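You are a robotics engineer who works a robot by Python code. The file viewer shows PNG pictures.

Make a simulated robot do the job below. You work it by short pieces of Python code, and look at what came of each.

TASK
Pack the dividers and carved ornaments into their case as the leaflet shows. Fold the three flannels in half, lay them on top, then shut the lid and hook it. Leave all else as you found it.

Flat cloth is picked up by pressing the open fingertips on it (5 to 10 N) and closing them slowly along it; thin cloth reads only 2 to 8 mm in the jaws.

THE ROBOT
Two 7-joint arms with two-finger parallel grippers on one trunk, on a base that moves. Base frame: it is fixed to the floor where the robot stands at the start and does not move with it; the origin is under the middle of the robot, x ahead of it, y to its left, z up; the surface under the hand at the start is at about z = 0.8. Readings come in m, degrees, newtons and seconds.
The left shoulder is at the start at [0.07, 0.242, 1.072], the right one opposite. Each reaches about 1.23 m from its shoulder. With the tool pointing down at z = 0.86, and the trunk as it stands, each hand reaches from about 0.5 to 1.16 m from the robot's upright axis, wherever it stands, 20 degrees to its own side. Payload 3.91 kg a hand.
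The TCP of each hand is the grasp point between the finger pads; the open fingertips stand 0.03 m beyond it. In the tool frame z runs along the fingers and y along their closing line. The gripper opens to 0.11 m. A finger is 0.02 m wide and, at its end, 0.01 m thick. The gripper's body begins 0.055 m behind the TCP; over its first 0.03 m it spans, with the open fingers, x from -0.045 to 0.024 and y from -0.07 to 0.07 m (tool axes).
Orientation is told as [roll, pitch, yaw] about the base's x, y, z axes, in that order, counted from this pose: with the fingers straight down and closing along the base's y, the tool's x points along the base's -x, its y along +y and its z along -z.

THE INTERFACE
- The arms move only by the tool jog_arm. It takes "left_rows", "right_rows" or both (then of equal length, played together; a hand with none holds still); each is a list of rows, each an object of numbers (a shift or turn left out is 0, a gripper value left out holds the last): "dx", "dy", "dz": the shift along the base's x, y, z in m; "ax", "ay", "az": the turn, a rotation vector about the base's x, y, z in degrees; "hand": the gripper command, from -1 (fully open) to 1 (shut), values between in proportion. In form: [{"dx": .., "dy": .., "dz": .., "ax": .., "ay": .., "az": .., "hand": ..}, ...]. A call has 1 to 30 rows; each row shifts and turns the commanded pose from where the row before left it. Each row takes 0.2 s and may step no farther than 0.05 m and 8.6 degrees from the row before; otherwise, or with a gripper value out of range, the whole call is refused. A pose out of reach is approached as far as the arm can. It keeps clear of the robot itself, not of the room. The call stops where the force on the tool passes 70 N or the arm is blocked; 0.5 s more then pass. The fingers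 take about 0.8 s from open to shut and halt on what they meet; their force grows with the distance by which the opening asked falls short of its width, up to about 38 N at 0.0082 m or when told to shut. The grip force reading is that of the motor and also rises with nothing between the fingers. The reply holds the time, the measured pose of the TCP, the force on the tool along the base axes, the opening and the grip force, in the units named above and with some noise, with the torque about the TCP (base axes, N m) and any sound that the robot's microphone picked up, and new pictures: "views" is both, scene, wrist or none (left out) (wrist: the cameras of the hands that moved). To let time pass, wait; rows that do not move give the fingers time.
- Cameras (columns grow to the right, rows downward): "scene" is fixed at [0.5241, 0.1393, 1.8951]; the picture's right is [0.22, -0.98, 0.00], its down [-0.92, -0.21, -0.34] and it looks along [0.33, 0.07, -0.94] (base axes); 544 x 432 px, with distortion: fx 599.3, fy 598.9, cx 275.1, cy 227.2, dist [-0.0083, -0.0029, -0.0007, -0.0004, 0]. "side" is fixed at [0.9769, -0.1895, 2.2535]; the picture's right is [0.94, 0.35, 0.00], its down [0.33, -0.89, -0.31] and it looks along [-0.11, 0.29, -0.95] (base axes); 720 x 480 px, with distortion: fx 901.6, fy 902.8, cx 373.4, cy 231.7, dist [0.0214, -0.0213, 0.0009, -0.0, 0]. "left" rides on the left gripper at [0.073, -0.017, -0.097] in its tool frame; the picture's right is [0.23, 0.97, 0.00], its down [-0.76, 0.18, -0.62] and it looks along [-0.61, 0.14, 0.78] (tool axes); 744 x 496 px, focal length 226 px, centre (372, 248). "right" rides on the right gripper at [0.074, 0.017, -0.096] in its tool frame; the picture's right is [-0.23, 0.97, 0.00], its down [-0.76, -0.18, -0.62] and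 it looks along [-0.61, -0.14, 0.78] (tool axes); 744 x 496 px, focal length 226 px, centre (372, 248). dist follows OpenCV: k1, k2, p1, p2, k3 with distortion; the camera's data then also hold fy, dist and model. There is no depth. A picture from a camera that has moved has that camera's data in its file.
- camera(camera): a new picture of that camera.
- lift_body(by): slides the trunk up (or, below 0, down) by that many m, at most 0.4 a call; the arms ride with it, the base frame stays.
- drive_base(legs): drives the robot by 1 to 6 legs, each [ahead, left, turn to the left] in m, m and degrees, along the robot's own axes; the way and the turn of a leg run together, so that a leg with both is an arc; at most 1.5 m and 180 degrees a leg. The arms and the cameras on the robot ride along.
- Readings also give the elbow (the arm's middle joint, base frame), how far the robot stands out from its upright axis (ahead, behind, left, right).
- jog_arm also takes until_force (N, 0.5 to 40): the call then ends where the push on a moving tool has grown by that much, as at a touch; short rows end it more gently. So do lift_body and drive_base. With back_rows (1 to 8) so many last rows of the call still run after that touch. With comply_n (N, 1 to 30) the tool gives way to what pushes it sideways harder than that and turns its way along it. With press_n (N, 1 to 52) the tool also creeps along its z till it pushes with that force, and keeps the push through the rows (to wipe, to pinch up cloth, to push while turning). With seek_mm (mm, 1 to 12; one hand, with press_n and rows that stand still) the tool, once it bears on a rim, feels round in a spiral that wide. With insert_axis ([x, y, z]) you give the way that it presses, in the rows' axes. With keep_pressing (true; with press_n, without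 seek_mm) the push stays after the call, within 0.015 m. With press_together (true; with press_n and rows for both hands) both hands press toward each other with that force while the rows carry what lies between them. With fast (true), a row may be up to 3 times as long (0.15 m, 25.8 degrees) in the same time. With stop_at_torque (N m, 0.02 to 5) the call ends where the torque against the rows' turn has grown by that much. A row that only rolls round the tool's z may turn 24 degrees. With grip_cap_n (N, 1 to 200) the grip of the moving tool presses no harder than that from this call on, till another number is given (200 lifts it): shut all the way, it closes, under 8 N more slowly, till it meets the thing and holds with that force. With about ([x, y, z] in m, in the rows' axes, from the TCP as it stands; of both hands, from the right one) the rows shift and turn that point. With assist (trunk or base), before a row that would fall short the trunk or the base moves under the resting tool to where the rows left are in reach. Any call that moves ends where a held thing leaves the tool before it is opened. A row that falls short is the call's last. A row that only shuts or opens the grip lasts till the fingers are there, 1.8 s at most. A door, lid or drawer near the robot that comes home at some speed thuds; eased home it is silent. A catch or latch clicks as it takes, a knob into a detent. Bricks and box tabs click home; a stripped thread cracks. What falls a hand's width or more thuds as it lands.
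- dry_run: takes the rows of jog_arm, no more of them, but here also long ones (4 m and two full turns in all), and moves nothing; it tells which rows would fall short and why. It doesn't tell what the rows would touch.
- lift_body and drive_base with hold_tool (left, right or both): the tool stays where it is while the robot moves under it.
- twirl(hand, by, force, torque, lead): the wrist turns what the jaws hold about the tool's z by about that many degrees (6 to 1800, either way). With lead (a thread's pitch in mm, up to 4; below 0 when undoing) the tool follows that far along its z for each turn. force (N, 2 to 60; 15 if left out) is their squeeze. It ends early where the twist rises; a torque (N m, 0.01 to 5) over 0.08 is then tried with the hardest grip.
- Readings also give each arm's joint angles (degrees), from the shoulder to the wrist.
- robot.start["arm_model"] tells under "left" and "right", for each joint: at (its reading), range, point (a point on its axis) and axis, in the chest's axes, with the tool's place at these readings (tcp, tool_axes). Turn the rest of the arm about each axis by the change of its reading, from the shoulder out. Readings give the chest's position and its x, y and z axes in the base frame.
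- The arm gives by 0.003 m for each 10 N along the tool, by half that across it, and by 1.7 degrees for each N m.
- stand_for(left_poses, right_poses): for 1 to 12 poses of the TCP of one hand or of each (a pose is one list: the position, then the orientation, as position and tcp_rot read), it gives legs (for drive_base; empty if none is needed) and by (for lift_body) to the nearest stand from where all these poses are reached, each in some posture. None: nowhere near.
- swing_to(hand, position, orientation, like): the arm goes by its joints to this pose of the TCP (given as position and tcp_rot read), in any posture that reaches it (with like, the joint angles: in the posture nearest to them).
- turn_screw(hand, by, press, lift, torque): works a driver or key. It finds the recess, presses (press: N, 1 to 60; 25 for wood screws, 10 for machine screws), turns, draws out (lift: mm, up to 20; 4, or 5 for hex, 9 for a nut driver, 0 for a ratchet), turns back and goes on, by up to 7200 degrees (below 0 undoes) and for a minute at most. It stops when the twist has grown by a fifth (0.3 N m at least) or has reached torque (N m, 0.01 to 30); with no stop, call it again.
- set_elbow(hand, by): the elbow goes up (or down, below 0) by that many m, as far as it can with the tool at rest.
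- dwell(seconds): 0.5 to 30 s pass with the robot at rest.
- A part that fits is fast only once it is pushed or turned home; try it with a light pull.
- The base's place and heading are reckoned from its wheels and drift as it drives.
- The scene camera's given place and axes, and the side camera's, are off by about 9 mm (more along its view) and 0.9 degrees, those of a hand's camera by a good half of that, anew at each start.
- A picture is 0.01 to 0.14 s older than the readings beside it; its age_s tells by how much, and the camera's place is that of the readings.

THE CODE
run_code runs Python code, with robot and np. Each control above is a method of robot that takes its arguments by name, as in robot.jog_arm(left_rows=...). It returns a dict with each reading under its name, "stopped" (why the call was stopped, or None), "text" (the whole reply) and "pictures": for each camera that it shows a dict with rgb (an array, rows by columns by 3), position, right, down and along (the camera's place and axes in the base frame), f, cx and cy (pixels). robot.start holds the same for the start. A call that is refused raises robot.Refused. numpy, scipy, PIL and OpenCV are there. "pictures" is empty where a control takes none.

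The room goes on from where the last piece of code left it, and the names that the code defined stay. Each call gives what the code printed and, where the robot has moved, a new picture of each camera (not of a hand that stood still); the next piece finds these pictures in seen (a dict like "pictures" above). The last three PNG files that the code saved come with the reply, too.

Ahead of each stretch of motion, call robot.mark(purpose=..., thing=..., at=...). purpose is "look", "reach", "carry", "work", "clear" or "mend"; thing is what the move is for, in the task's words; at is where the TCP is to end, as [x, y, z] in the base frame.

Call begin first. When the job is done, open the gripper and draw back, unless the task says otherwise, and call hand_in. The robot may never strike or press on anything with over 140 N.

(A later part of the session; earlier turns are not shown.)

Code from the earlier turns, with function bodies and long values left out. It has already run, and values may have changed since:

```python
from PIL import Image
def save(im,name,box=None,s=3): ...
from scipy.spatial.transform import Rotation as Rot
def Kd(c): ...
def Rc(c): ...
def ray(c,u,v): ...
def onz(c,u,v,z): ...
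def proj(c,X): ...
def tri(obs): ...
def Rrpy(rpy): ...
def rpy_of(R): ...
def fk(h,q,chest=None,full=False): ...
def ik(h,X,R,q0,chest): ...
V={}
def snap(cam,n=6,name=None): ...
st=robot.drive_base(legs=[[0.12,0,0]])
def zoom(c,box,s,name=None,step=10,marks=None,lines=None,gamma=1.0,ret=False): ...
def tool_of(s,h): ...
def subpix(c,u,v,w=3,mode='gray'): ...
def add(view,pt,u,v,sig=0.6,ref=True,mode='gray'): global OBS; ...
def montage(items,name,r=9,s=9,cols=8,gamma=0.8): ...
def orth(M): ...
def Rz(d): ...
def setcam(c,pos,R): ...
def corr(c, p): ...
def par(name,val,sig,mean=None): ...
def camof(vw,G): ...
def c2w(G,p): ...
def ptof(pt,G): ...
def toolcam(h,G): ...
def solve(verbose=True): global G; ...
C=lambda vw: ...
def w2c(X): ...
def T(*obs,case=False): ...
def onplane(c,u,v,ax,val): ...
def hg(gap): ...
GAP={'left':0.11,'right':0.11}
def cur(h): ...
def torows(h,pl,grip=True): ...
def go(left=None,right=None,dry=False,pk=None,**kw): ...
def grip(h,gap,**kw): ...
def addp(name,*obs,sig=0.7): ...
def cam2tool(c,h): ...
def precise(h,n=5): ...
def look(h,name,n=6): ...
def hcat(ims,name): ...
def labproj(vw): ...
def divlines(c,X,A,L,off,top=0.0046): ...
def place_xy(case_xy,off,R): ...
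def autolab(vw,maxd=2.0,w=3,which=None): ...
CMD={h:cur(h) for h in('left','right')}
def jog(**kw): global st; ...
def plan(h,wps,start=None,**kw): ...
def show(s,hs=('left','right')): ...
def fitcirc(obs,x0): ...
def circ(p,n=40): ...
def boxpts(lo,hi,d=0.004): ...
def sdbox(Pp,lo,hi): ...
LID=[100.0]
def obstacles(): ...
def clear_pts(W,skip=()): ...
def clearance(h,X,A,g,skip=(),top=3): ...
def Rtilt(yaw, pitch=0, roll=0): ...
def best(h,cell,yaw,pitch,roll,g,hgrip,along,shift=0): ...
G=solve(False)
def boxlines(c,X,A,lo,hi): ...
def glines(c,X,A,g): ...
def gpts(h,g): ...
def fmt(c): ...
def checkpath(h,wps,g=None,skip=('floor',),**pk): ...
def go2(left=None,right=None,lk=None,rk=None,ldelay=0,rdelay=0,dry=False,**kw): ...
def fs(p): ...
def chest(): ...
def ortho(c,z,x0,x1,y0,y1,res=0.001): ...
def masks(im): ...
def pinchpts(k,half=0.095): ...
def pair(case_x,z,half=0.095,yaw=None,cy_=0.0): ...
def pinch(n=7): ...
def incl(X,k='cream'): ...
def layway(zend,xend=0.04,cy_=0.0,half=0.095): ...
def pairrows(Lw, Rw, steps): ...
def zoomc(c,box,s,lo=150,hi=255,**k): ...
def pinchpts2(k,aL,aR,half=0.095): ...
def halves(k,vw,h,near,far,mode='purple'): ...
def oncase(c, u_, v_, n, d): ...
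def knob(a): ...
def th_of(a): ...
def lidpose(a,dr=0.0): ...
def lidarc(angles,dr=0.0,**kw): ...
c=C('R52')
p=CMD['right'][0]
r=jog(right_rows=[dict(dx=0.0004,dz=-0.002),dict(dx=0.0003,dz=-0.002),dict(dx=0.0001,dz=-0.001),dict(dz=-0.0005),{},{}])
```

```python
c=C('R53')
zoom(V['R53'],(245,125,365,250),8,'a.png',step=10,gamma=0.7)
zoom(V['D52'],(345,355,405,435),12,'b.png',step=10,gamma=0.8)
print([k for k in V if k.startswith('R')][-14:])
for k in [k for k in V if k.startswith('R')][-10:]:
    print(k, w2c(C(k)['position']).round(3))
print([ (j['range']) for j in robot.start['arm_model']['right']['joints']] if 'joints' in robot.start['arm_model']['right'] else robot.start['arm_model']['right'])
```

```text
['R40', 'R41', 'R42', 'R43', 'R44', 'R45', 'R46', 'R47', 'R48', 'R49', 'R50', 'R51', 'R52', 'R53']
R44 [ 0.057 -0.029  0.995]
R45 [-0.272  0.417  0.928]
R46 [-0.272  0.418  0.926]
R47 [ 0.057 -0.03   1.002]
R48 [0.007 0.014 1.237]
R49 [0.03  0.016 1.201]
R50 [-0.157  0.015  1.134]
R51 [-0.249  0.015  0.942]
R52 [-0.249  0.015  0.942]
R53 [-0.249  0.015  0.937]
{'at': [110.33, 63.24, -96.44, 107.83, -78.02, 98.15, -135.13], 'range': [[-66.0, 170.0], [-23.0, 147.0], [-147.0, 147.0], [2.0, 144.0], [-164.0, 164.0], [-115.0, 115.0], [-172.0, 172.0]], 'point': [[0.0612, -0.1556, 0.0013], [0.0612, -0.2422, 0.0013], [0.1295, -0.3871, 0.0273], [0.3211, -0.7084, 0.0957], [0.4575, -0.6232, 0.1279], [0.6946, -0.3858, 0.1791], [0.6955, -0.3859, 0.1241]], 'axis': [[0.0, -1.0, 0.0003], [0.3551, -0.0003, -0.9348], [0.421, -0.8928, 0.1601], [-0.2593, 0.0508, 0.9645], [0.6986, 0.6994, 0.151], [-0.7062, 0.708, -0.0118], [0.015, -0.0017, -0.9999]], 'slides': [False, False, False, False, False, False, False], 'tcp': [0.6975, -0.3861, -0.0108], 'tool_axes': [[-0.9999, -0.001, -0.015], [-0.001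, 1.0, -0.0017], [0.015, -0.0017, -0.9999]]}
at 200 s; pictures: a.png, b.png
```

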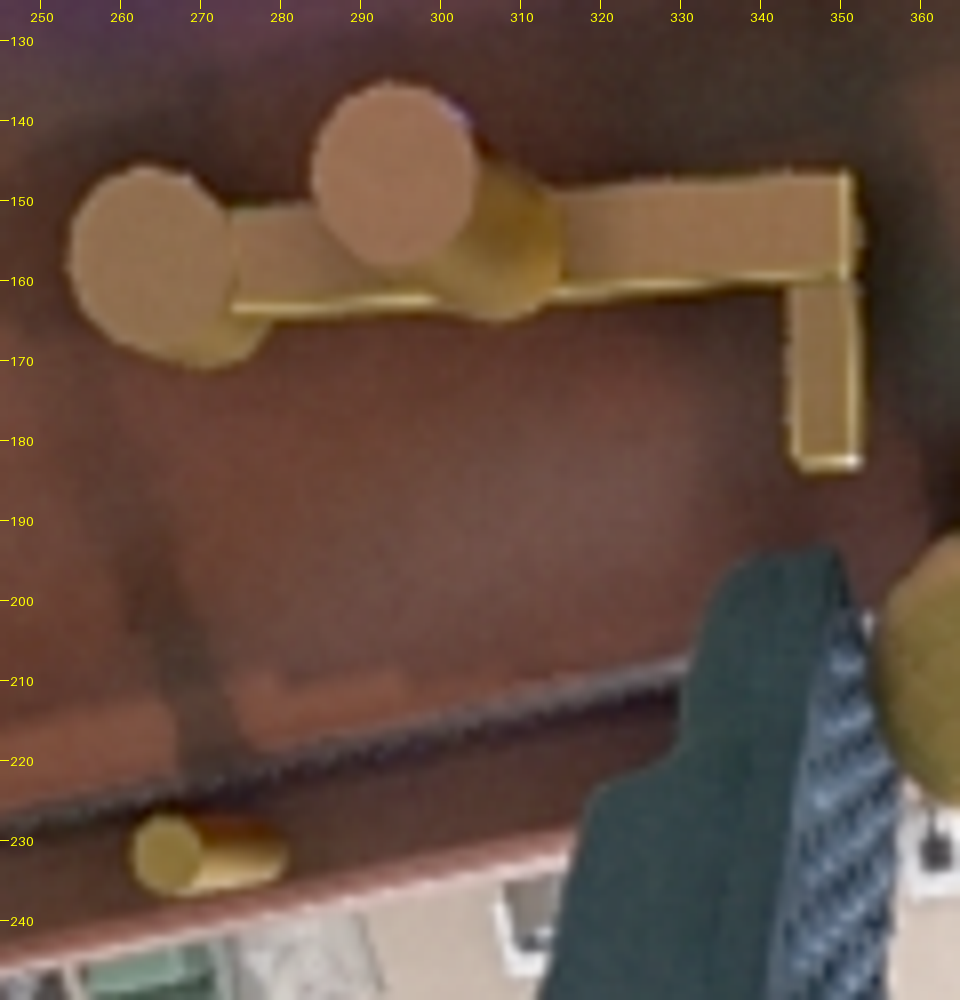

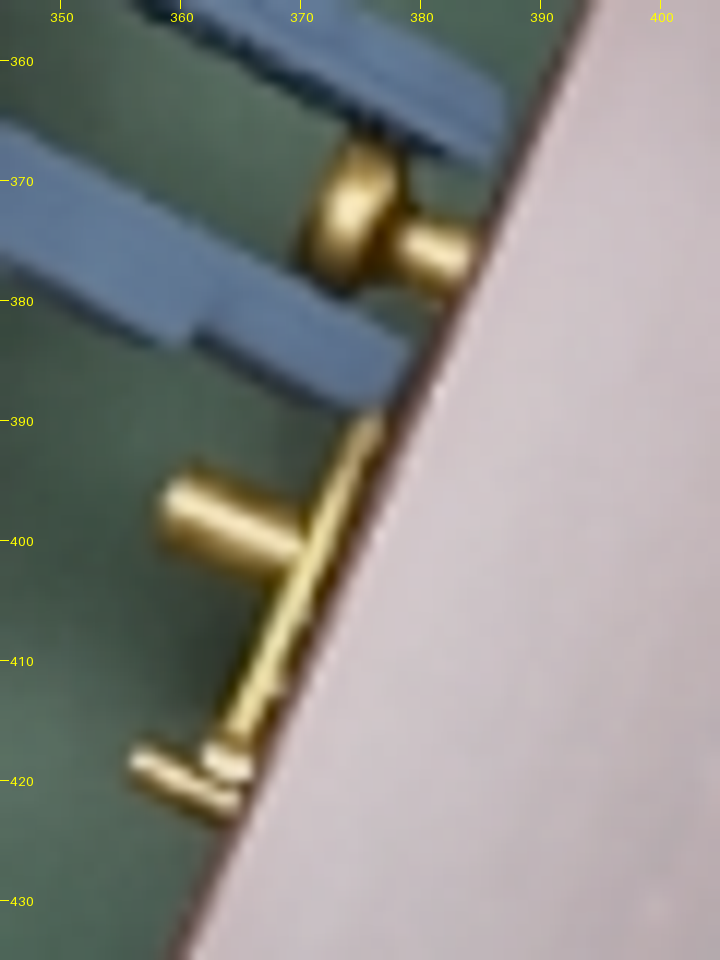

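```python
c=C('R53')
for nm,(u,v,x) in dict(piv=(263.8,157.3,-0.1088),hend=(294.3,146.5,-0.126),hbase=(305.5,154.5,-0.108),armend=(351,153.3,-0.108),armlo=(351,146.7,-0.108),armhi=(351,160,-0.108),billin=(343.5,161,-0.108),billtip=(348,182.7,-0.108),pinend=(265.7,231.8,-0.114),pinbase=(276.5,231,-0.100),knob=(371,208.5,-0.116)).items():
    print(nm,oncase(c,u,v,[1,0,0],x).round(4))
# side camera: offsets from the lid's edge
d=C('D52')
for nm,(u,v,z) in dict(hend=(358.3,397.2,0.889),hbase=(370,401.3,0.889),pinend=(355.8,418.8,0.934),pinbase=(365.3,422.3,0.934),pivout=(361.8,418,0.884),knobout=(370.7,371.3,0.934),lidedge=(381,390,0.939),tip=(379.3,384.5,0.937)).items():
    print(nm,oncase(d,u,v,[0,0,1],z).round(4))
def Rhook(phi,pitch=-58): return Rz(G['case'][2])@Rot.from_euler('x',phi,degrees=True).as_matrix()@Rtilt(0,pitch)
q0=np.array(st['right_joint angles'])
PIV=np.array([-0.109,-0.061,0.8825]); RH=0.0285
def hookpose(th,phi,xtip=-0.1125,pitch=-58,piv=None,rh=None):
    piv=PIV if piv is None else piv; rh=RH if rh is None else rh
    A=Rhook(phi,pitch); Ac=Rz(G['case'][2]).T@A
    hc=np.array([xtip,piv[1]+rh*np.cos(np.radians(th)),piv[2]+rh*np.sin(np.radians(th))])
    up=Rot.from_euler('x',phi,degrees=True).apply([0,0,1])
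    corner=hc+up*0.004
    return c2w(G,corner-Ac@np.array([-0.01,0,0.03])),A
LID[0]=0
for phi0 in(-60,-45,-30,-15):
    q=q0
    for th in (11,30,50,70,90):
        X,A=hookpose(th,phi0+th-11); q,e=ik('right',X,A,q,chest())
        print(phi0,th,q.round(0),round(e,2),clearance('right',X,A,0.012,skip=('floor',),top=2))
```

```text
piv [-0.1088 -0.0607  0.8828]
hend [-0.126  -0.0329  0.8881]
hbase [-0.108  -0.034   0.8872]
armend [-0.108  -0.006   0.8932]
armlo [-0.108  -0.0051  0.8895]
armhi [-0.108  -0.0068  0.897 ]
billin [-0.108  -0.0114  0.8965]
billtip [-0.108  -0.0115  0.9096]
pinend [-0.114  -0.0687  0.9287]
pinbase [-0.1    -0.0694  0.9289]
knob [-0.116   0.0002  0.9284]
hend [-0.1255 -0.0364  0.889 ]
hbase [-0.107  -0.0349  0.889 ]
pinend [-0.1133 -0.0713  0.934 ]
pinbase [-0.0988 -0.0704  0.934 ]
pivout [-0.1086 -0.0618  0.884 ]
knobout [-0.1211 -0.0001  0.934 ]
lidedge [-0.0962 -0.0197  0.939 ]
tip [-0.1017 -0.0131  0.937 ]
-60 11 [ 114.    9. -130.  114. -134.  103. -104.] 0.0 [(np.float64(11.5), 'fing', 'wF'), (np.float64(18.5), 'fing', 'lid')]
-60 30 [ 113.   16. -124.  117. -136.   97.  -94.] 0.0 [(np.float64(11.5), 'fing', 'wF'), (np.float64(13.7), 'fing', 'lid')]
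-60 50 [ 110.   24. -119.  120. -140.   90.  -84.] 0.0 [(np.float64(11.5), 'fing', 'wF'), (np.float64(11.7), 'fing', 'lid')]
-60 70 [ 107.   31. -114.  123. -145.   81.  -73.] 0.0 [(np.float64(11.5), 'fing', 'wF'), (np.float64(11.8), 'fing', 'lid')]
-60 90 [ 101.   39. -109.  126. -152.   72.  -61.] 0.0 [(np.float64(10.5), 'fing', 'lid'), (np.float64(11.5), 'fing', 'wF')]
-45 11 [ 112.   14. -125.  116. -136.   99.  -96.] 0.0 [(np.float64(11.5), 'fing', 'wF'), (np.float64(19.9), 'fing', 'lid')]
-45 30 [ 110.   21. -120.  119. -139.   92.  -86.] 0.0 [(np.float64(11.5), 'fing', 'wF'), (np.float64(15.7), 'fing', 'lid')]
-45 50 [ 107.   29. -115.  122. -144.   84.  -75.] 0.0 [(np.float64(11.5), 'fing', 'wF'), (np.float64(13.8), 'fing', 'lid')]
-45 70 [ 102.   36. -110.  125. -150.   75.  -64.] 0.0 [(np.float64(10.7), 'fing', 'lid'), (np.float64(11.5), 'fing', 'wF')]
-45 90 [  96.   43. -105.  127. -159.   65.  -51.] 0.0 [(np.float64(10.5), 'fing', 'lid'), (np.float64(11.5), 'fing', 'wF')]
-30 11 [ 110.   19. -121.  118. -138.   93.  -88.] 0.0 [(np.float64(11.5), 'fing', 'wF'), (np.float64(22.2), 'fing', 'lid')]
-30 30 [ 108.   26. -116.  121. -143.   86.  -78.] 0.0 [(np.float64(11.5), 'fing', 'wF'), (np.float64(18.5), 'fing', 'lid')]
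-30 50 [ 103.   33. -111.  124. -149.   77.  -66.] 0.0 [(np.float64(11.5), 'fing', 'wF'), (np.float64(13.3), 'fing', 'lid')]
-30 70 [  97.   40. -106.  126. -157.   68.  -54.] 0.0 [(np.float64(10.5), 'fing', 'lid'), (np.float64(11.5), 'fing', 'wF')]
-30 90 [  50.   39.  -54.  127. -164.   67.  -75.] 2.44 [(np.float64(10.5), 'fing', 'lid'), (np.float64(11.5), 'fing', 'wF')]
-15 11 [ 108.   24. -117.  120. -142.   88.  -79.] 0.0 [(np.float64(11.5), 'fing', 'wF'), (np.float64(25.2), 'fing', 'lid')]
-15 30 [ 104.   31. -112.  123. -147.   80.  -69.] 0.0 [(np.float64(11.5), 'fing', 'wF'), (np.float64(20.1), 'fing', 'lid')]
-15 50 [  99.   38. -107.  125. -155.   71.  -57.] 0.0 [(np.float64(11.4), 'fing', 'lid'), (np.float64(11.5), 'fing', 'wF')]
-15 70 [  77.   44.  -85.  127. -164.   64.  -55.] 0.0 [(np.float64(10.5), 'fing', 'lid'), (np.float64(11.5), 'fing', 'wF')]
-15 90 [  22.    8.  -18.  127. -164.   67. -107.] 1.65 [(np.float64(10.5), 'fing', 'lid'), (np.float64(11.5), 'fing', 'wF')]
at 200 s; pictures: none, as the robot has not moved
```

```python
PHI0=-55
X0,A0=CMD['right']
Xp,Ap=hookpose(10.5,PHI0,xtip=-0.133)
ex=Rz(G['case'][2])@np.array([1,0,0.])
w1=X0-0.034*ex+[0,0,0.002]
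wps=[(w1,A0,0.030),(Xp,Ap,0.026)]
print(checkpath('right',wps,g=0.03,step=0.018,astep=7,rad=0.01))
robot.mark(purpose='clear',thing='lid',at=[float(x) for x in w1])
r=grip('right',0.030)
robot.mark(purpose='reach',thing='hook',at=[float(x) for x in Xp])
r=go(right=wps,pk=dict(step=0.018,astep=7,rad=0.01))
look('right','R54')
c=C('R54')
hend=c2w(G,[-0.126,-0.0329,0.8881]); hb=c2w(G,[-0.108,-0.0335,0.8875]); pv=c2w(G,[-0.1088,-0.0607,0.8828]); pin=c2w(G,[-0.114,-0.0687,0.9287])
mk=[tuple(np.ravel(proj(c,p))) for p in(hend,hb,pv,pin)]; print(mk)
zoom(V['R54'],(270,100,470,280),5,'a.png',step=10,gamma=0.7,marks=mk)
```

```text
[(9.7, 'fing', 'lid', 0), (27.2, 'fing', 'lid', 1), (31.9, 'fing', 'lid', 8)]
right [0.8869, 0.0188, 0.9408] [-0.1, -57.7, -2.9] F [-0.3, 0.4, 0.8] T [-0.03, 0.08, -0.07] gap 0.0294 grip 0.1 q [106.5, 26.3, -110.7, 119.3, -142.1, 82.1, -72.9]
  t 201.3 stopped None []
right [0.8551, -0.004, 0.8937] [-69.5, -28.9, 49.3] F [-0.3, 1.1, 0.3] T [-0.03, 0.04, -0.12] gap 0.0266 grip 0.1 q [114.0, 9.9, -128.2, 116.9, -133.4, 103.9, -99.2]
  t 204.1 stopped None []
[(np.float64(374.44576221822024), np.float64(213.7707021515145)), (np.float64(377.0132426747754), np.float64(213.06505904235837)), (np.float64(355.0010600165079), np.float64(183.16183335838105)), (np.float64(305.6867046376366), np.float64(220.66124361897982))]
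at 204 s; pictures: scene, right, side, a.png
```

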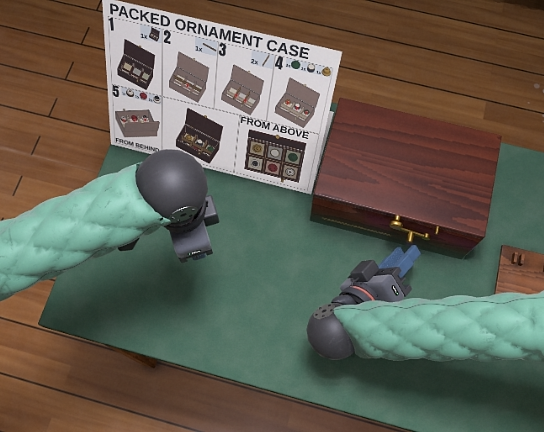

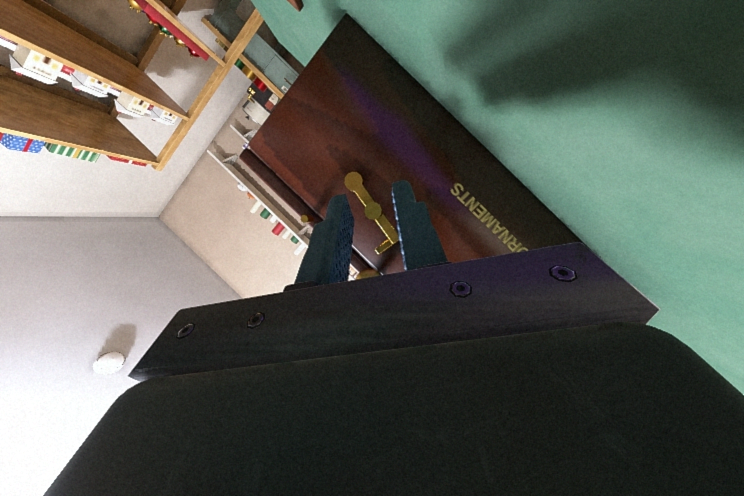

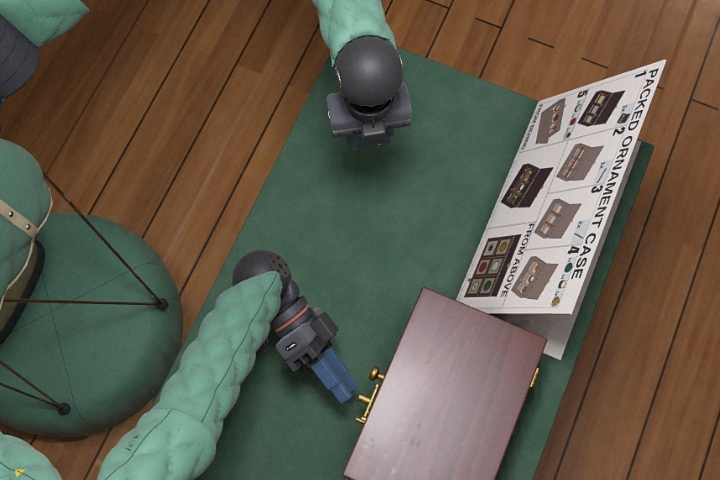

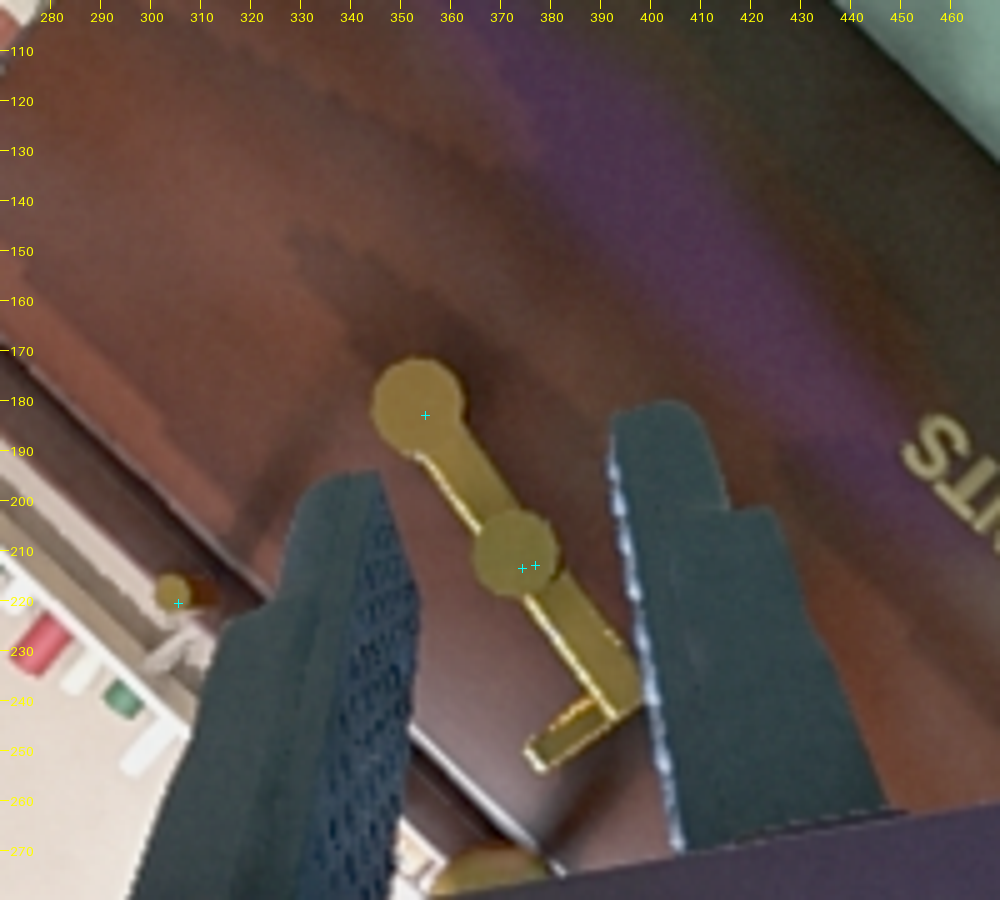

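```python
c=C('R54')
for nm,(u,v,x) in dict(piv=(353.5,181.3,-0.1088),hend=(372.8,210.5,-0.126),pinend=(304.3,218.3,-0.114),billtip=(376.8,252,-0.108)).items():
    print(nm,oncase(c,u,v,[1,0,0],x).round(4))
print(T(('R54',353.5,181.3),('R53',263.8,157.3),('D52',361.8,418),case=True))
print(T(('R54',372.8,210.5),('R53',294.3,146.5),('D52',358.3,397.2),case=True))
print(T(('R54',304.3,218.3),('R53',265.7,231.8),('D52',355.8,418.8),case=True))
X,A=V['R54']['tool']; g=st['right_finger_gap']
pts=[[sx*0.01,sy*g/2,z] for sy in(-1,1) for sx in(-1,1) for z in(0.03,0.01)]
mk=[tuple(np.ravel(proj(c,X+A@np.array(p)))) for p in pts]
for p,m in zip(pts,mk): print(p,np.round(m,1))
zoom(V['R54'],(320,165,430,265),9,'a.png',step=10,gamma=0.6,marks=mk)
snap('side',6,'D54'); zoom(V['D54'],(300,340,400,435),9,'b.png',step=10,gamma=0.8)
```

```text
piv [-0.1088 -0.0625  0.8826]
hend [-0.126  -0.0352  0.8873]
pinend [-0.114  -0.0707  0.9281]
billtip [-0.108  -0.0131  0.9091]
(array([-0.1085, -0.0618,  0.8826]), [[0.8, 0.7], [-1.3, 0.1], [0.1, 0.1]])
(array([-0.125 , -0.035 ,  0.8874]), [[0.3, 0.4], [-3.1, 0.1], [0.7, -0.6]])
(array([-0.1132, -0.0704,  0.9285]), [[0.4, 0.6], [-1.8, 0.1], [0.4, -0.1]])
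[-0.01, -0.0133, 0.03] [355.3 220.6]
[-0.01, -0.0133, 0.01] [353.5 239.1]
[0.01, -0.0133, 0.03] [345.9 192.6]
[0.01, -0.0133, 0.01] [342.7 209.5]
[-0.01, 0.0133, 0.03] [395.9 212.1]
[-0.01, 0.0133, 0.01] [398.9 230.1]
[0.01, 0.0133, 0.03] [390.  182.6]
[0.01, 0.0133, 0.01] [392.7 198.6]
at 204 s; pictures: a.png, b.png
```

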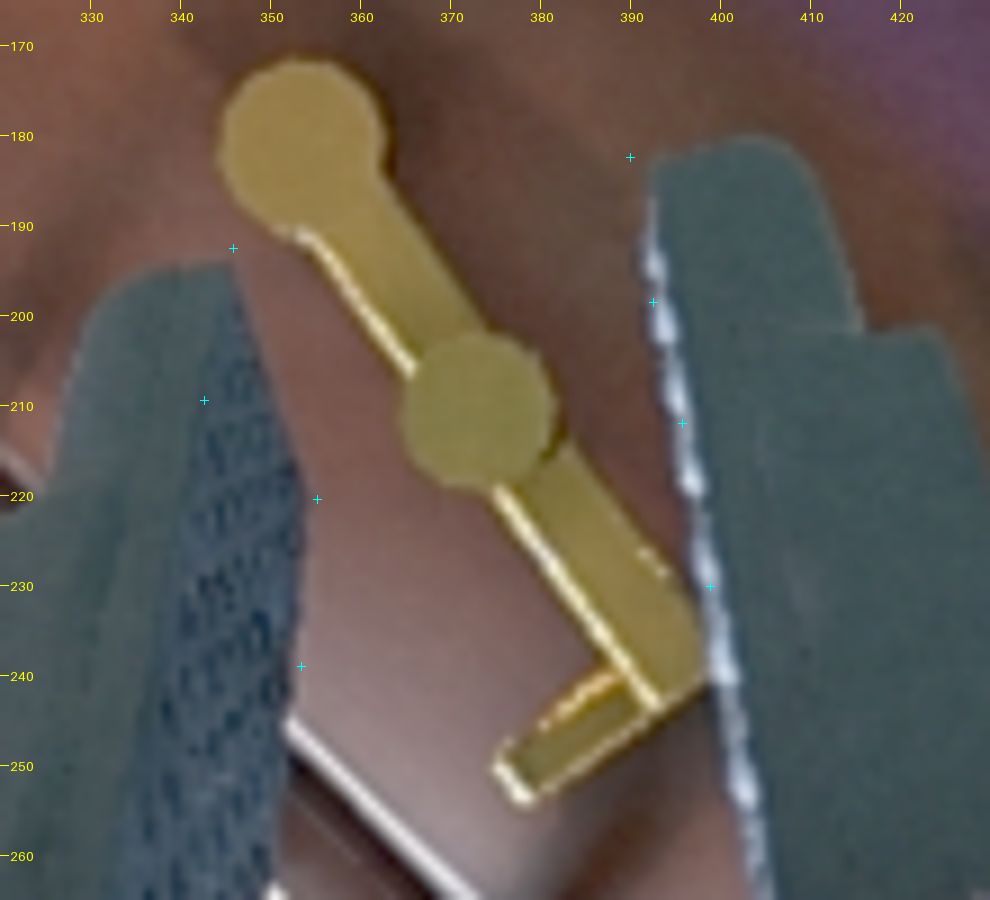

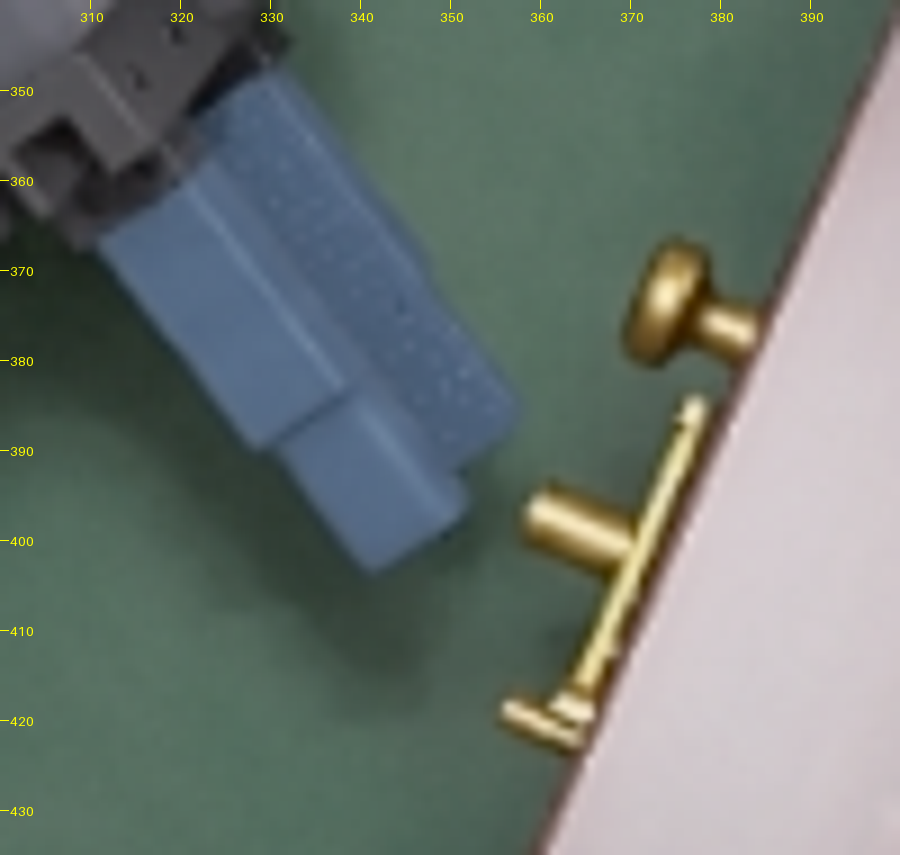

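```python
PIV=np.array([-0.1085,-0.0621,0.8826]); RH=0.0274; TH0=10.0
Xg,Ag=hookpose(TH0,PHI0,xtip=-0.1125)
robot.mark(purpose='reach',thing='hook',at=[float(x) for x in Xg])
r=go(right=[(Xg,Ag,0.020)],pk=dict(step=0.007,astep=5))
F0=np.array(st['right_wrist_force'])
if np.linalg.norm(F0)<3:
    r=grip('right',0.0,grip_cap_n=10)
look('right','R55')
zoom(V['R55'],(270,100,470,280),5,'a.png',step=10,gamma=0.7)
print(w2c(cur('right')[0]),w2c(Xg))
```

```text
right [0.8761, -0.007, 0.8937] [-69.5, -28.7, 49.2] F [-0.5, 0.8, 0.3] T [-0.01, 0.04, -0.07] gap 0.0205 grip 0.1 q [114.1, 10.2, -128.8, 114.7, -134.0, 101.9, -100.7]
  t 205.6 stopped None []
right [0.8763, -0.0073, 0.8944] [-70.0, -28.9, 49.4] F [-1.0, -1.8, 2.7] T [-0.02, 0.0, -0.09] gap 0.0115 grip 14.8 q [114.1, 10.1, -129.0, 114.6, -134.2, 102.1, -100.6]
  t 206.7 stopped None []
[-0.1443 -0.0266  0.8935] [-0.1432 -0.0258  0.8939]
at 207 s; pictures: scene, right, side, a.png
```

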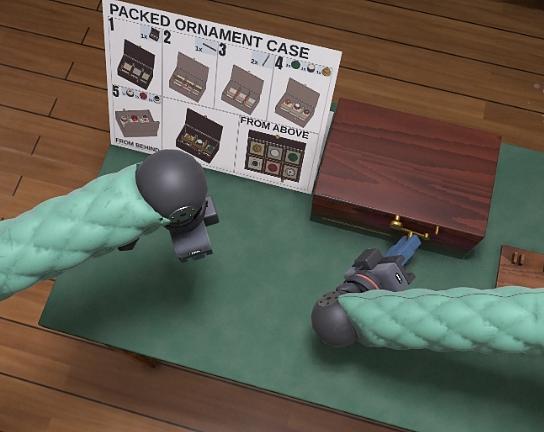

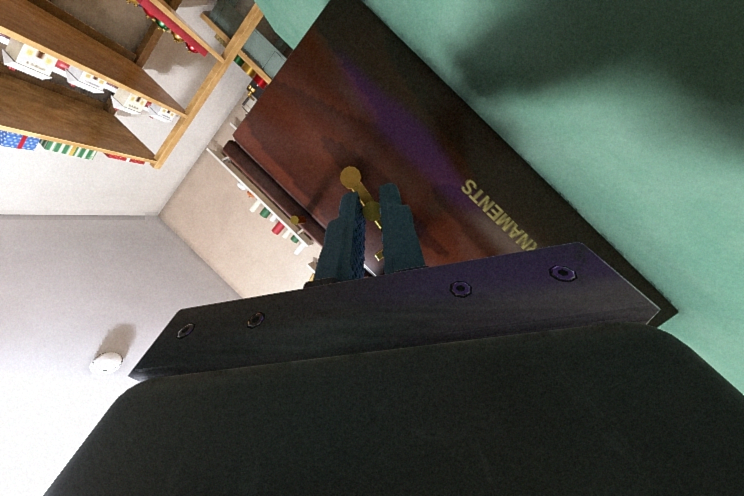

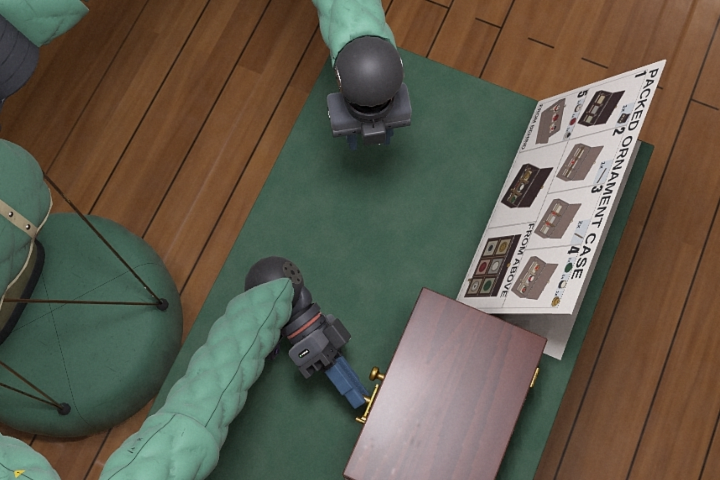

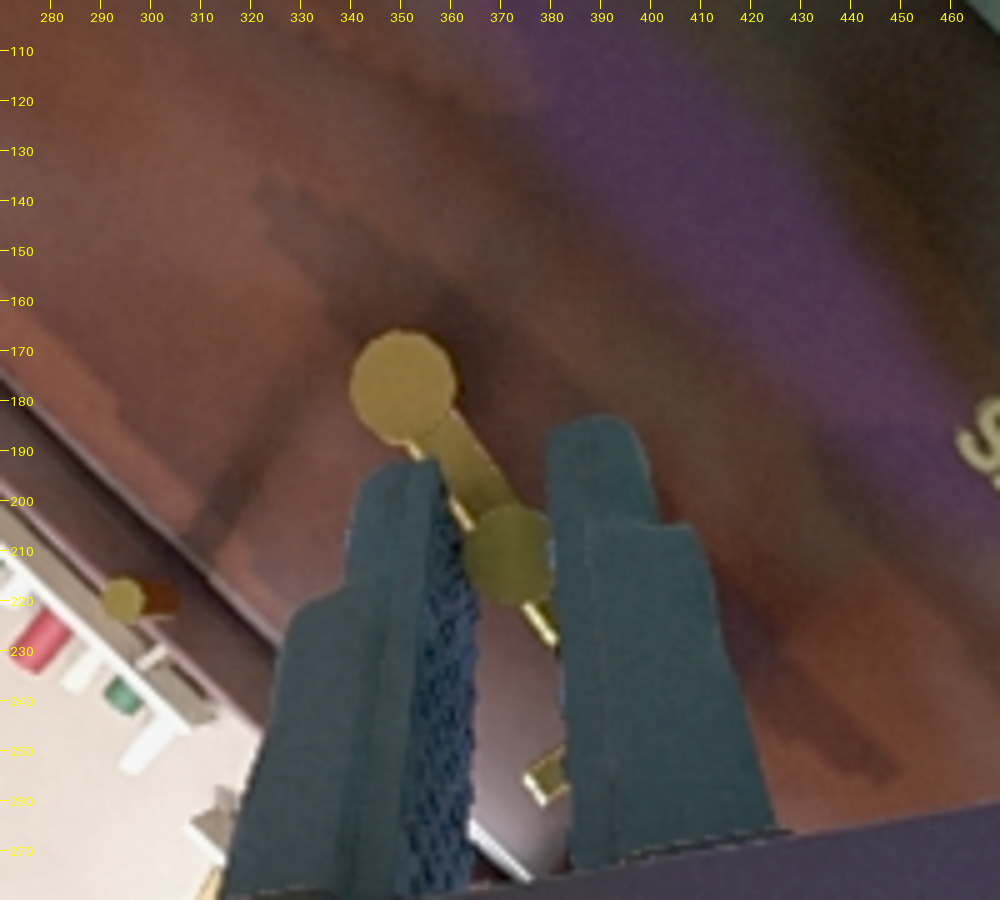

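```python
c=C('R55')
pv=oncase(c,350.4,177.3,[1,0,0],-0.1088); he=oncase(c,372.3,210.8,[1,0,0],-0.1255); pn=oncase(c,294.2,219.8,[1,0,0],-0.1135)
print(pv.round(4),he.round(4),pn.round(4),np.hypot(*(he-pv)[1:]),np.degrees(np.arctan2((he-pv)[2],(he-pv)[1])))
PIVW=c2w(G,[-0.1085,pv[1],pv[2]])
XH0,AH0=cur('right')
def swingpose(d):
    Q=Rot.from_rotvec(ex*np.radians(d)).as_matrix(); return PIVW+Q@(XH0-PIVW),Q@AH0
def swing(ds,**kw):
    out=[(*swingpose(d),GAP['right']) for d in ds]
    return jog(right_rows=torows('right',(CMD['right'],out)),**kw)
robot.mark(purpose='work',thing='hook',at=[float(x) for x in swingpose(80)[0]])
r=swing([4,9,15,21,27],until_force=9)
look('right','R56')
zoom(V['R56'],(270,100,470,280),5,'a.png',step=10,gamma=0.7)
print(cur('right')[0]-swingpose(27)[0])
```

```text
[-0.1088 -0.0626  0.8827] [-0.1255 -0.0354  0.8874] [-0.1135 -0.0709  0.9288] 0.027631615298273546 9.642184473521855
right [0.8759, -0.0137, 0.9055] [-52.4, -44.3, 38.9] F [0.6, 0.6, 2.9] T [-0.05, 0.04, -0.08] gap 0.0115 grip 14.6 q [112.4, 17.8, -123.1, 118.0, -137.1, 94.7, -89.7]
  t 208.4 stopped stopped in row 5 (right hand): the force on the tool changed by as much as was asked; the commanded pose now lies on the row's line, as far along as the tool got []
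[ 0.      0.0029 -0.0042]
at 208 s; pictures: scene, right, side, a.png
```

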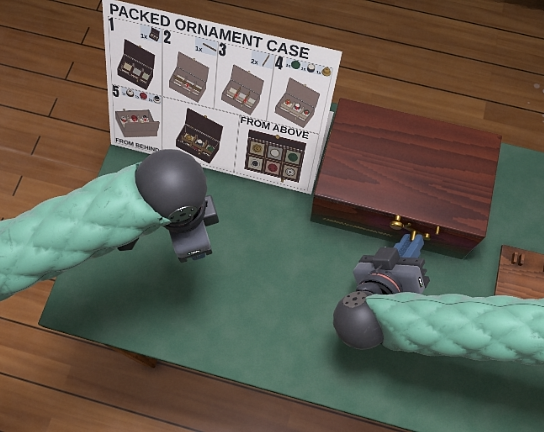

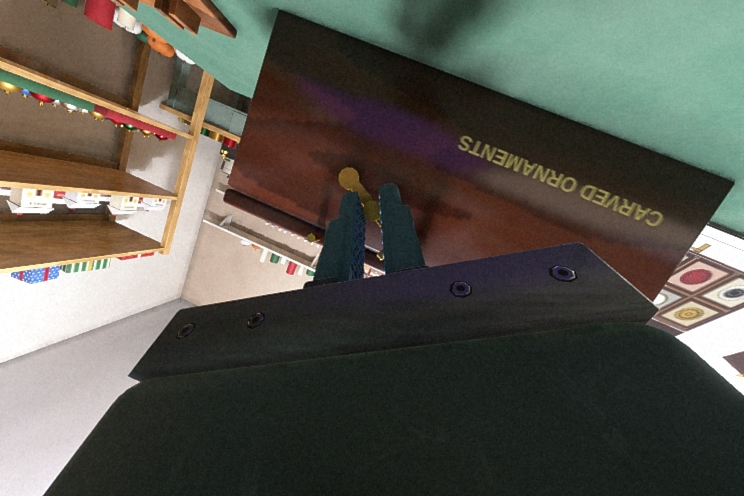

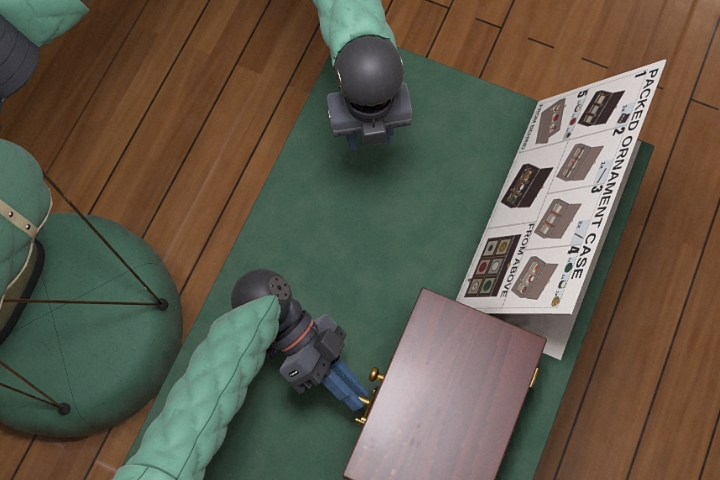

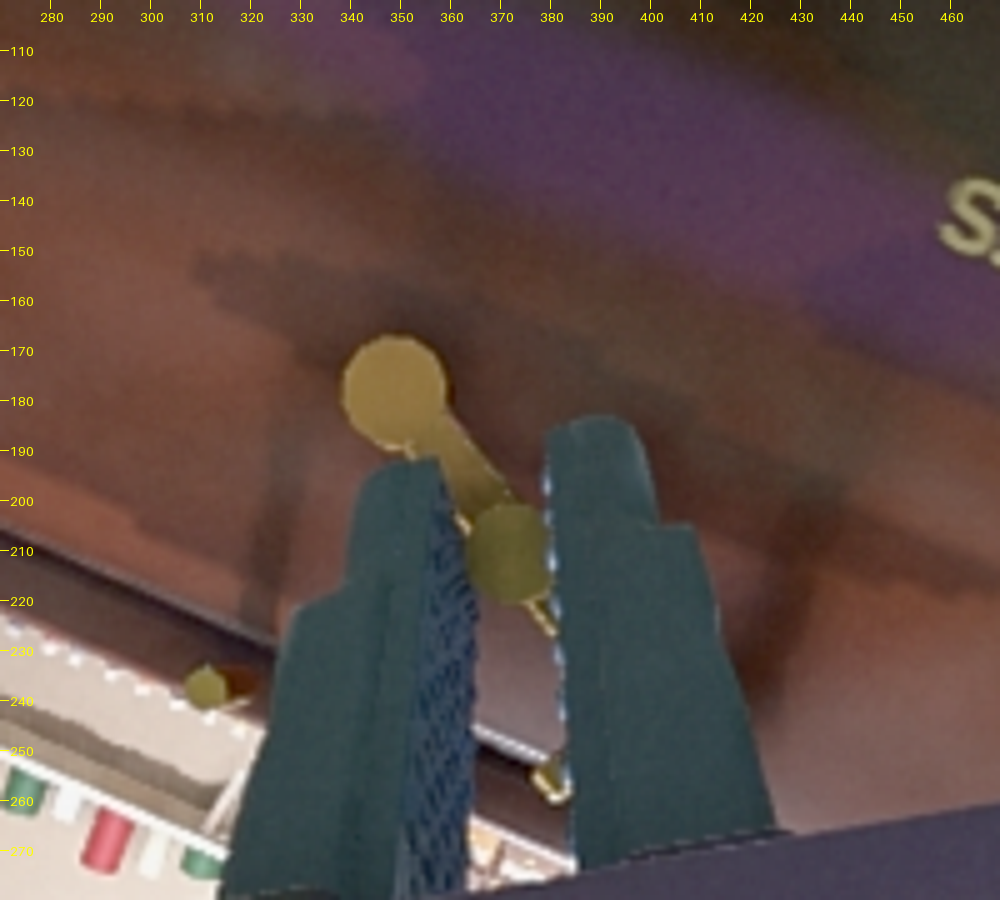

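```python
def hookstate(name,pvp,hep,pnp):
    c=C(name)
    pv=oncase(c,*pvp,[1,0,0],-0.1088); he=oncase(c,*hep,[1,0,0],-0.1255); pn=oncase(c,*pnp,[1,0,0],-0.1135)
    print(pv.round(4),he.round(4),pn.round(4),round(np.hypot(*(he-pv)[1:]),4),round(np.degrees(np.arctan2((he-pv)[2],(he-pv)[1])),1)); return pv,he,pn
hookstate('R56',(348.8,178.3),(372.5,210.2),(311.3,237.7))
X,A=cur('right'); print('turned',np.degrees(Rot.from_matrix(A@AH0.T).as_rotvec()))
d=np.degrees(Rot.from_matrix(A@AH0.T).as_rotvec())@ex; print(d,(X-swingpose(d)[0]).round(4))
print(r['text'])
snap('side',6,'D56'); snap('scene',6,'S56')
a=zoom(V['D54'],(330,270,560,480),3,ret=True,step=20); b=zoom(V['D56'],(330,270,560,480),3,ret=True,step=20)
im=Image.new('RGB',(a.width*2,a.height)); im.paste(a,(0,0)); im.paste(b,(a.width,0)); im.save('a.png')
import cv2
def shift(n1,n2,box):
    g=[cv2.cvtColor(V[n]['rgb'][box[1]:box[3],box[0]:box[2]],cv2.COLOR_RGB2GRAY).astype(np.float32) for n in(n1,n2)]
    w=np.eye(2,3,dtype=np.float32); cc,w=cv2.findTransformECC(g[0],g[1],w,cv2.MOTION_TRANSLATION,(3,100,1e-6),None,3); return w[:,2].round(2),round(cc,3)
print(shift('D54','D56',(405,275,450,315)),shift('D54','D56',(520,325,555,400)),shift('S52','S56',(470,120,520,160)))
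```

```text
[-0.1088 -0.063   0.8826] [-0.1255 -0.0385  0.8953] [-0.1135 -0.0711  0.9282] 0.0276 27.4
turned [20.7901 -1.0894  0.2104]
20.818599755928933 [-0.0001  0.0003 -0.0011]
t: 208.4
left_position: [0.7806, 0.3294, 1.0381]
left_tcp_rot: [0.0, 0.1, -59.9]
left_wrist_force: [-0.1, -0.1, 0.4]
left_wrist_torque: [0.01, -0.03, 0.0]
left_finger_gap: 0.0394
left_grasp_force: 0.0
left_joint angles: [112.4, 62.7, -98.2, 117.0, 104.0, -95.8, -5.8]
left_elbow: [0.451, 0.707, 1.175]
right_position: [0.8759, -0.0137, 0.9055]
right_tcp_rot: [-52.4, -44.3, 38.9]
right_wrist_force: [0.6, 0.6, 2.9]
right_wrist_torque: [-0.05, 0.04, -0.08]
right_finger_gap: 0.0115
right_grasp_force: 14.6
right_joint angles: [112.4, 17.8, -123.1, 118.0, -137.1, 94.7, -89.7]
right_elbow: [0.683, -0.378, 1.254]
right joints allow a turn about the tool's z of: [290.0, -100.0]
trunk travel left (down, up): [-0.518, 0.422]
robot x, y, heading: [0.1189, -0.0029, 0.1]
stands out: [0.79, 0.27, 0.8, 0.46]
chest position: [0.1296, 0.0033, 1.0724]
chest axes: [[1.0, 0.0009, -0.0091], [-0.0009, 1.0, -0.003], [0.0091, 0.003, 1.0]]
stopped in row 5 (right hand): the force on the tool changed by as much as was asked; the commanded pose now lies on the row's line, as far along as the tool got
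(array([-0.56,  0.34], dtype=float32), 0.944) (array([-0.35, -0.08], dtype=float32), 0.96) (array([0.14, 0.14], dtype=float32), 0.974)
at 208 s; pictures: a.png
```

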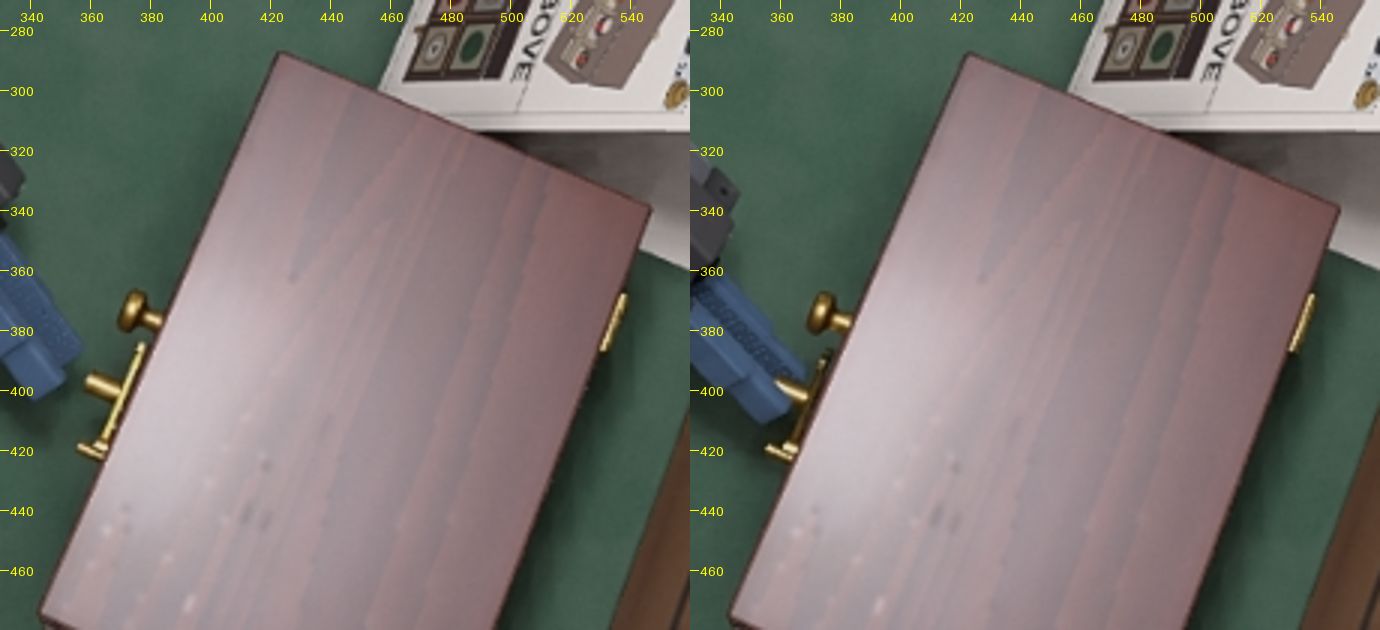

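```python
r=swing([26,32,38,44,50,56,61])
look('right','R57')
zoom(V['R57'],(270,100,470,280),5,'a.png',step=10,gamma=0.7)
X,A=cur('right'); d=np.degrees(Rot.from_matrix(A@AH0.T).as_rotvec())@ex; print(d,(X-swingpose(d)[0]).round(4))
snap('side',6,'D57'); print(shift('D54','D57',(405,275,450,315)),shift('D54','D57',(520,325,555,400)))
```

```text
right [0.8746, -0.0338, 0.9198] [11.6, -57.5, -13.0] F [4.7, 7.6, 4.3] T [0.07, -0.05, 0.09] gap 0.0118 grip 14.6 q [105.3, 33.3, -112.7, 124.0, -147.8, 78.1, -67.8]
  t 210.1 stopped None []
61.483451984986125 [-0.0002  0.0029 -0.0006]
(array([-0.94,  0.49], dtype=float32), 0.899) (array([-0.61, -0.15], dtype=float32), 0.992)
at 210 s; pictures: scene, right, side, a.png
```

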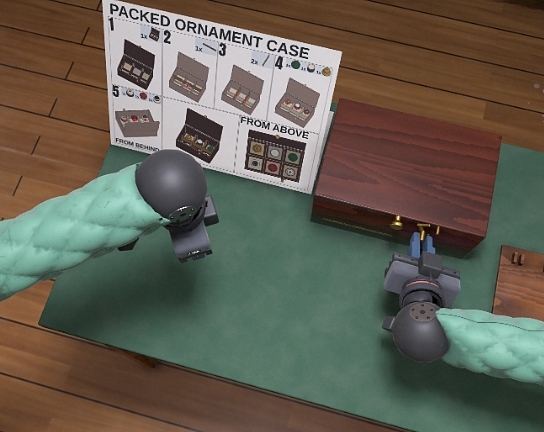

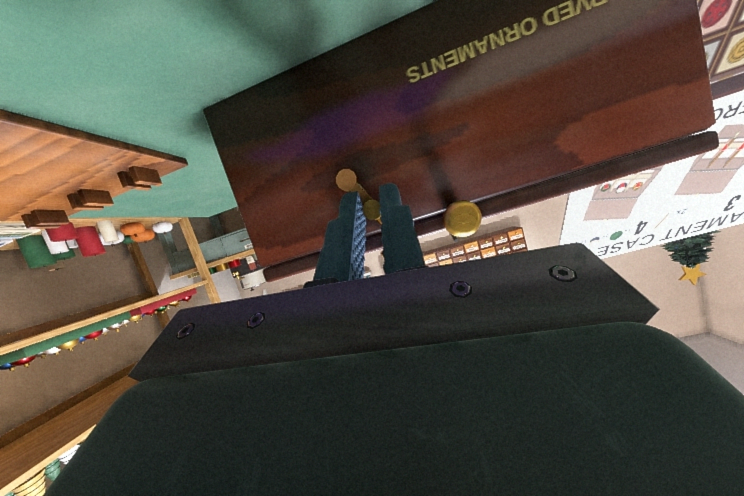

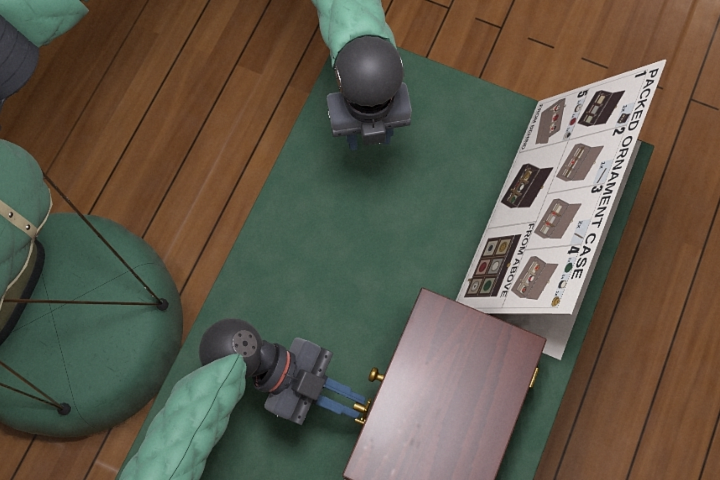

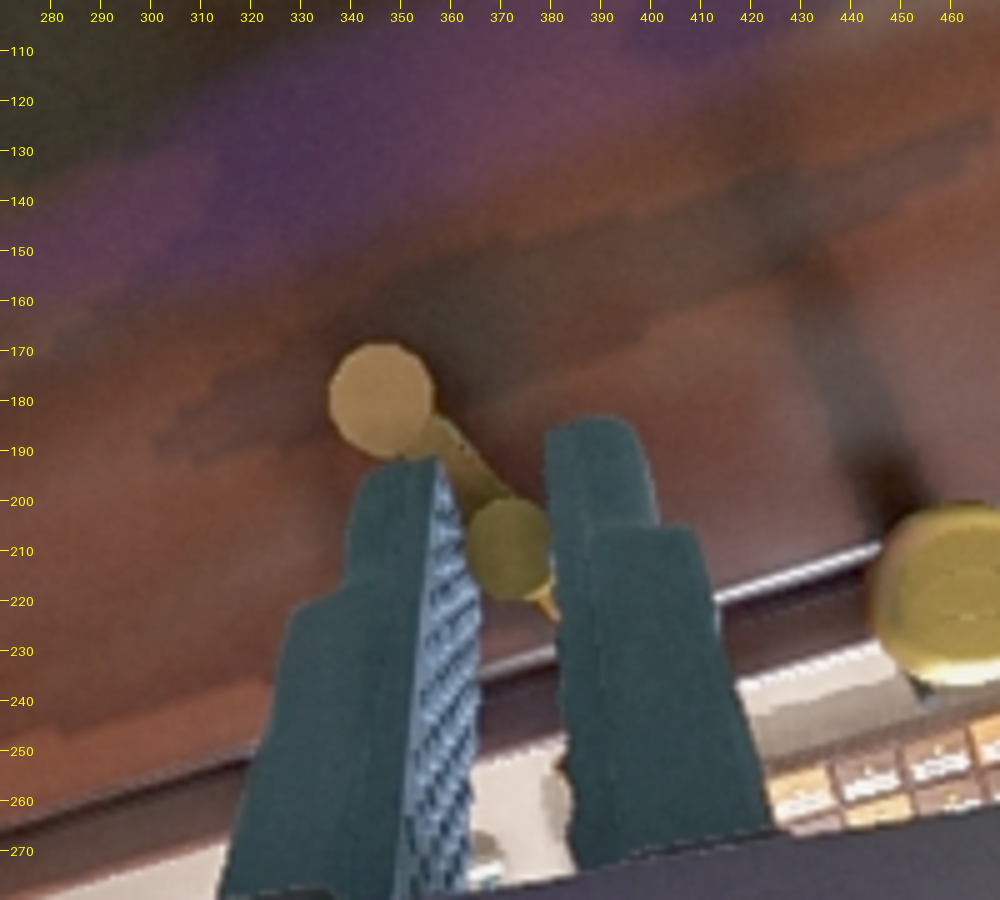

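```python
pv,he,_=hookstate('R57',(346.3,180.0),(372.3,209.6),(311.3,237.7))
print('CMD-meas',(CMD['right'][0]-cur('right')[0]).round(4),(CMD['right'][0]-swingpose(61)[0]).round(4))
snap('scene',8,'S57')
a=zoom(V['S57'],(385,200,465,265),8,ret=True,step=10,gamma=0.8); b=zoom(V['D57'],(320,365,400,430),8,ret=True,step=10,gamma=0.8)
im=Image.new('RGB',(a.width*2,a.height)); im.paste(a,(0,0)); im.paste(b,(a.width,0)); im.save('a.png')
# bill's inner edge radius vs pin
piv=np.array([-0.0607,0.8828]); 
for nm,p in dict(billin=(-0.0114,0.8965),billtip=(-0.0115,0.9096),pin=(-0.0687,0.9287),armhi=(-0.0068,0.897)).items():
    q=np.array(p)-piv; a_=np.radians(10); print(nm,'r',np.hypot(*q).round(4),'ang',np.degrees(np.arctan2(q[1],q[0])).round(1),'arm frame',(q@np.array([[np.cos(a_),-np.sin(a_)],[np.sin(a_),np.cos(a_)]])).round(4))
```

```text
[-0.1088 -0.0628  0.883 ] [-0.1255 -0.0505  0.9077] [-0.1135 -0.0968  0.9118] 0.0275 63.6
CMD-meas [ 0.0001 -0.0019  0.0007] [-0.0001  0.0007  0.0001]
billin r 0.0512 ang 15.5 arm frame [0.0509 0.0049]
billtip r 0.056 ang 28.6 arm frame [0.0531 0.0178]
pin r 0.0466 ang 99.9 arm frame [0.0001 0.0466]
armhi r 0.0557 ang 14.8 arm frame [0.0555 0.0046]
at 210 s; pictures: a.png
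```

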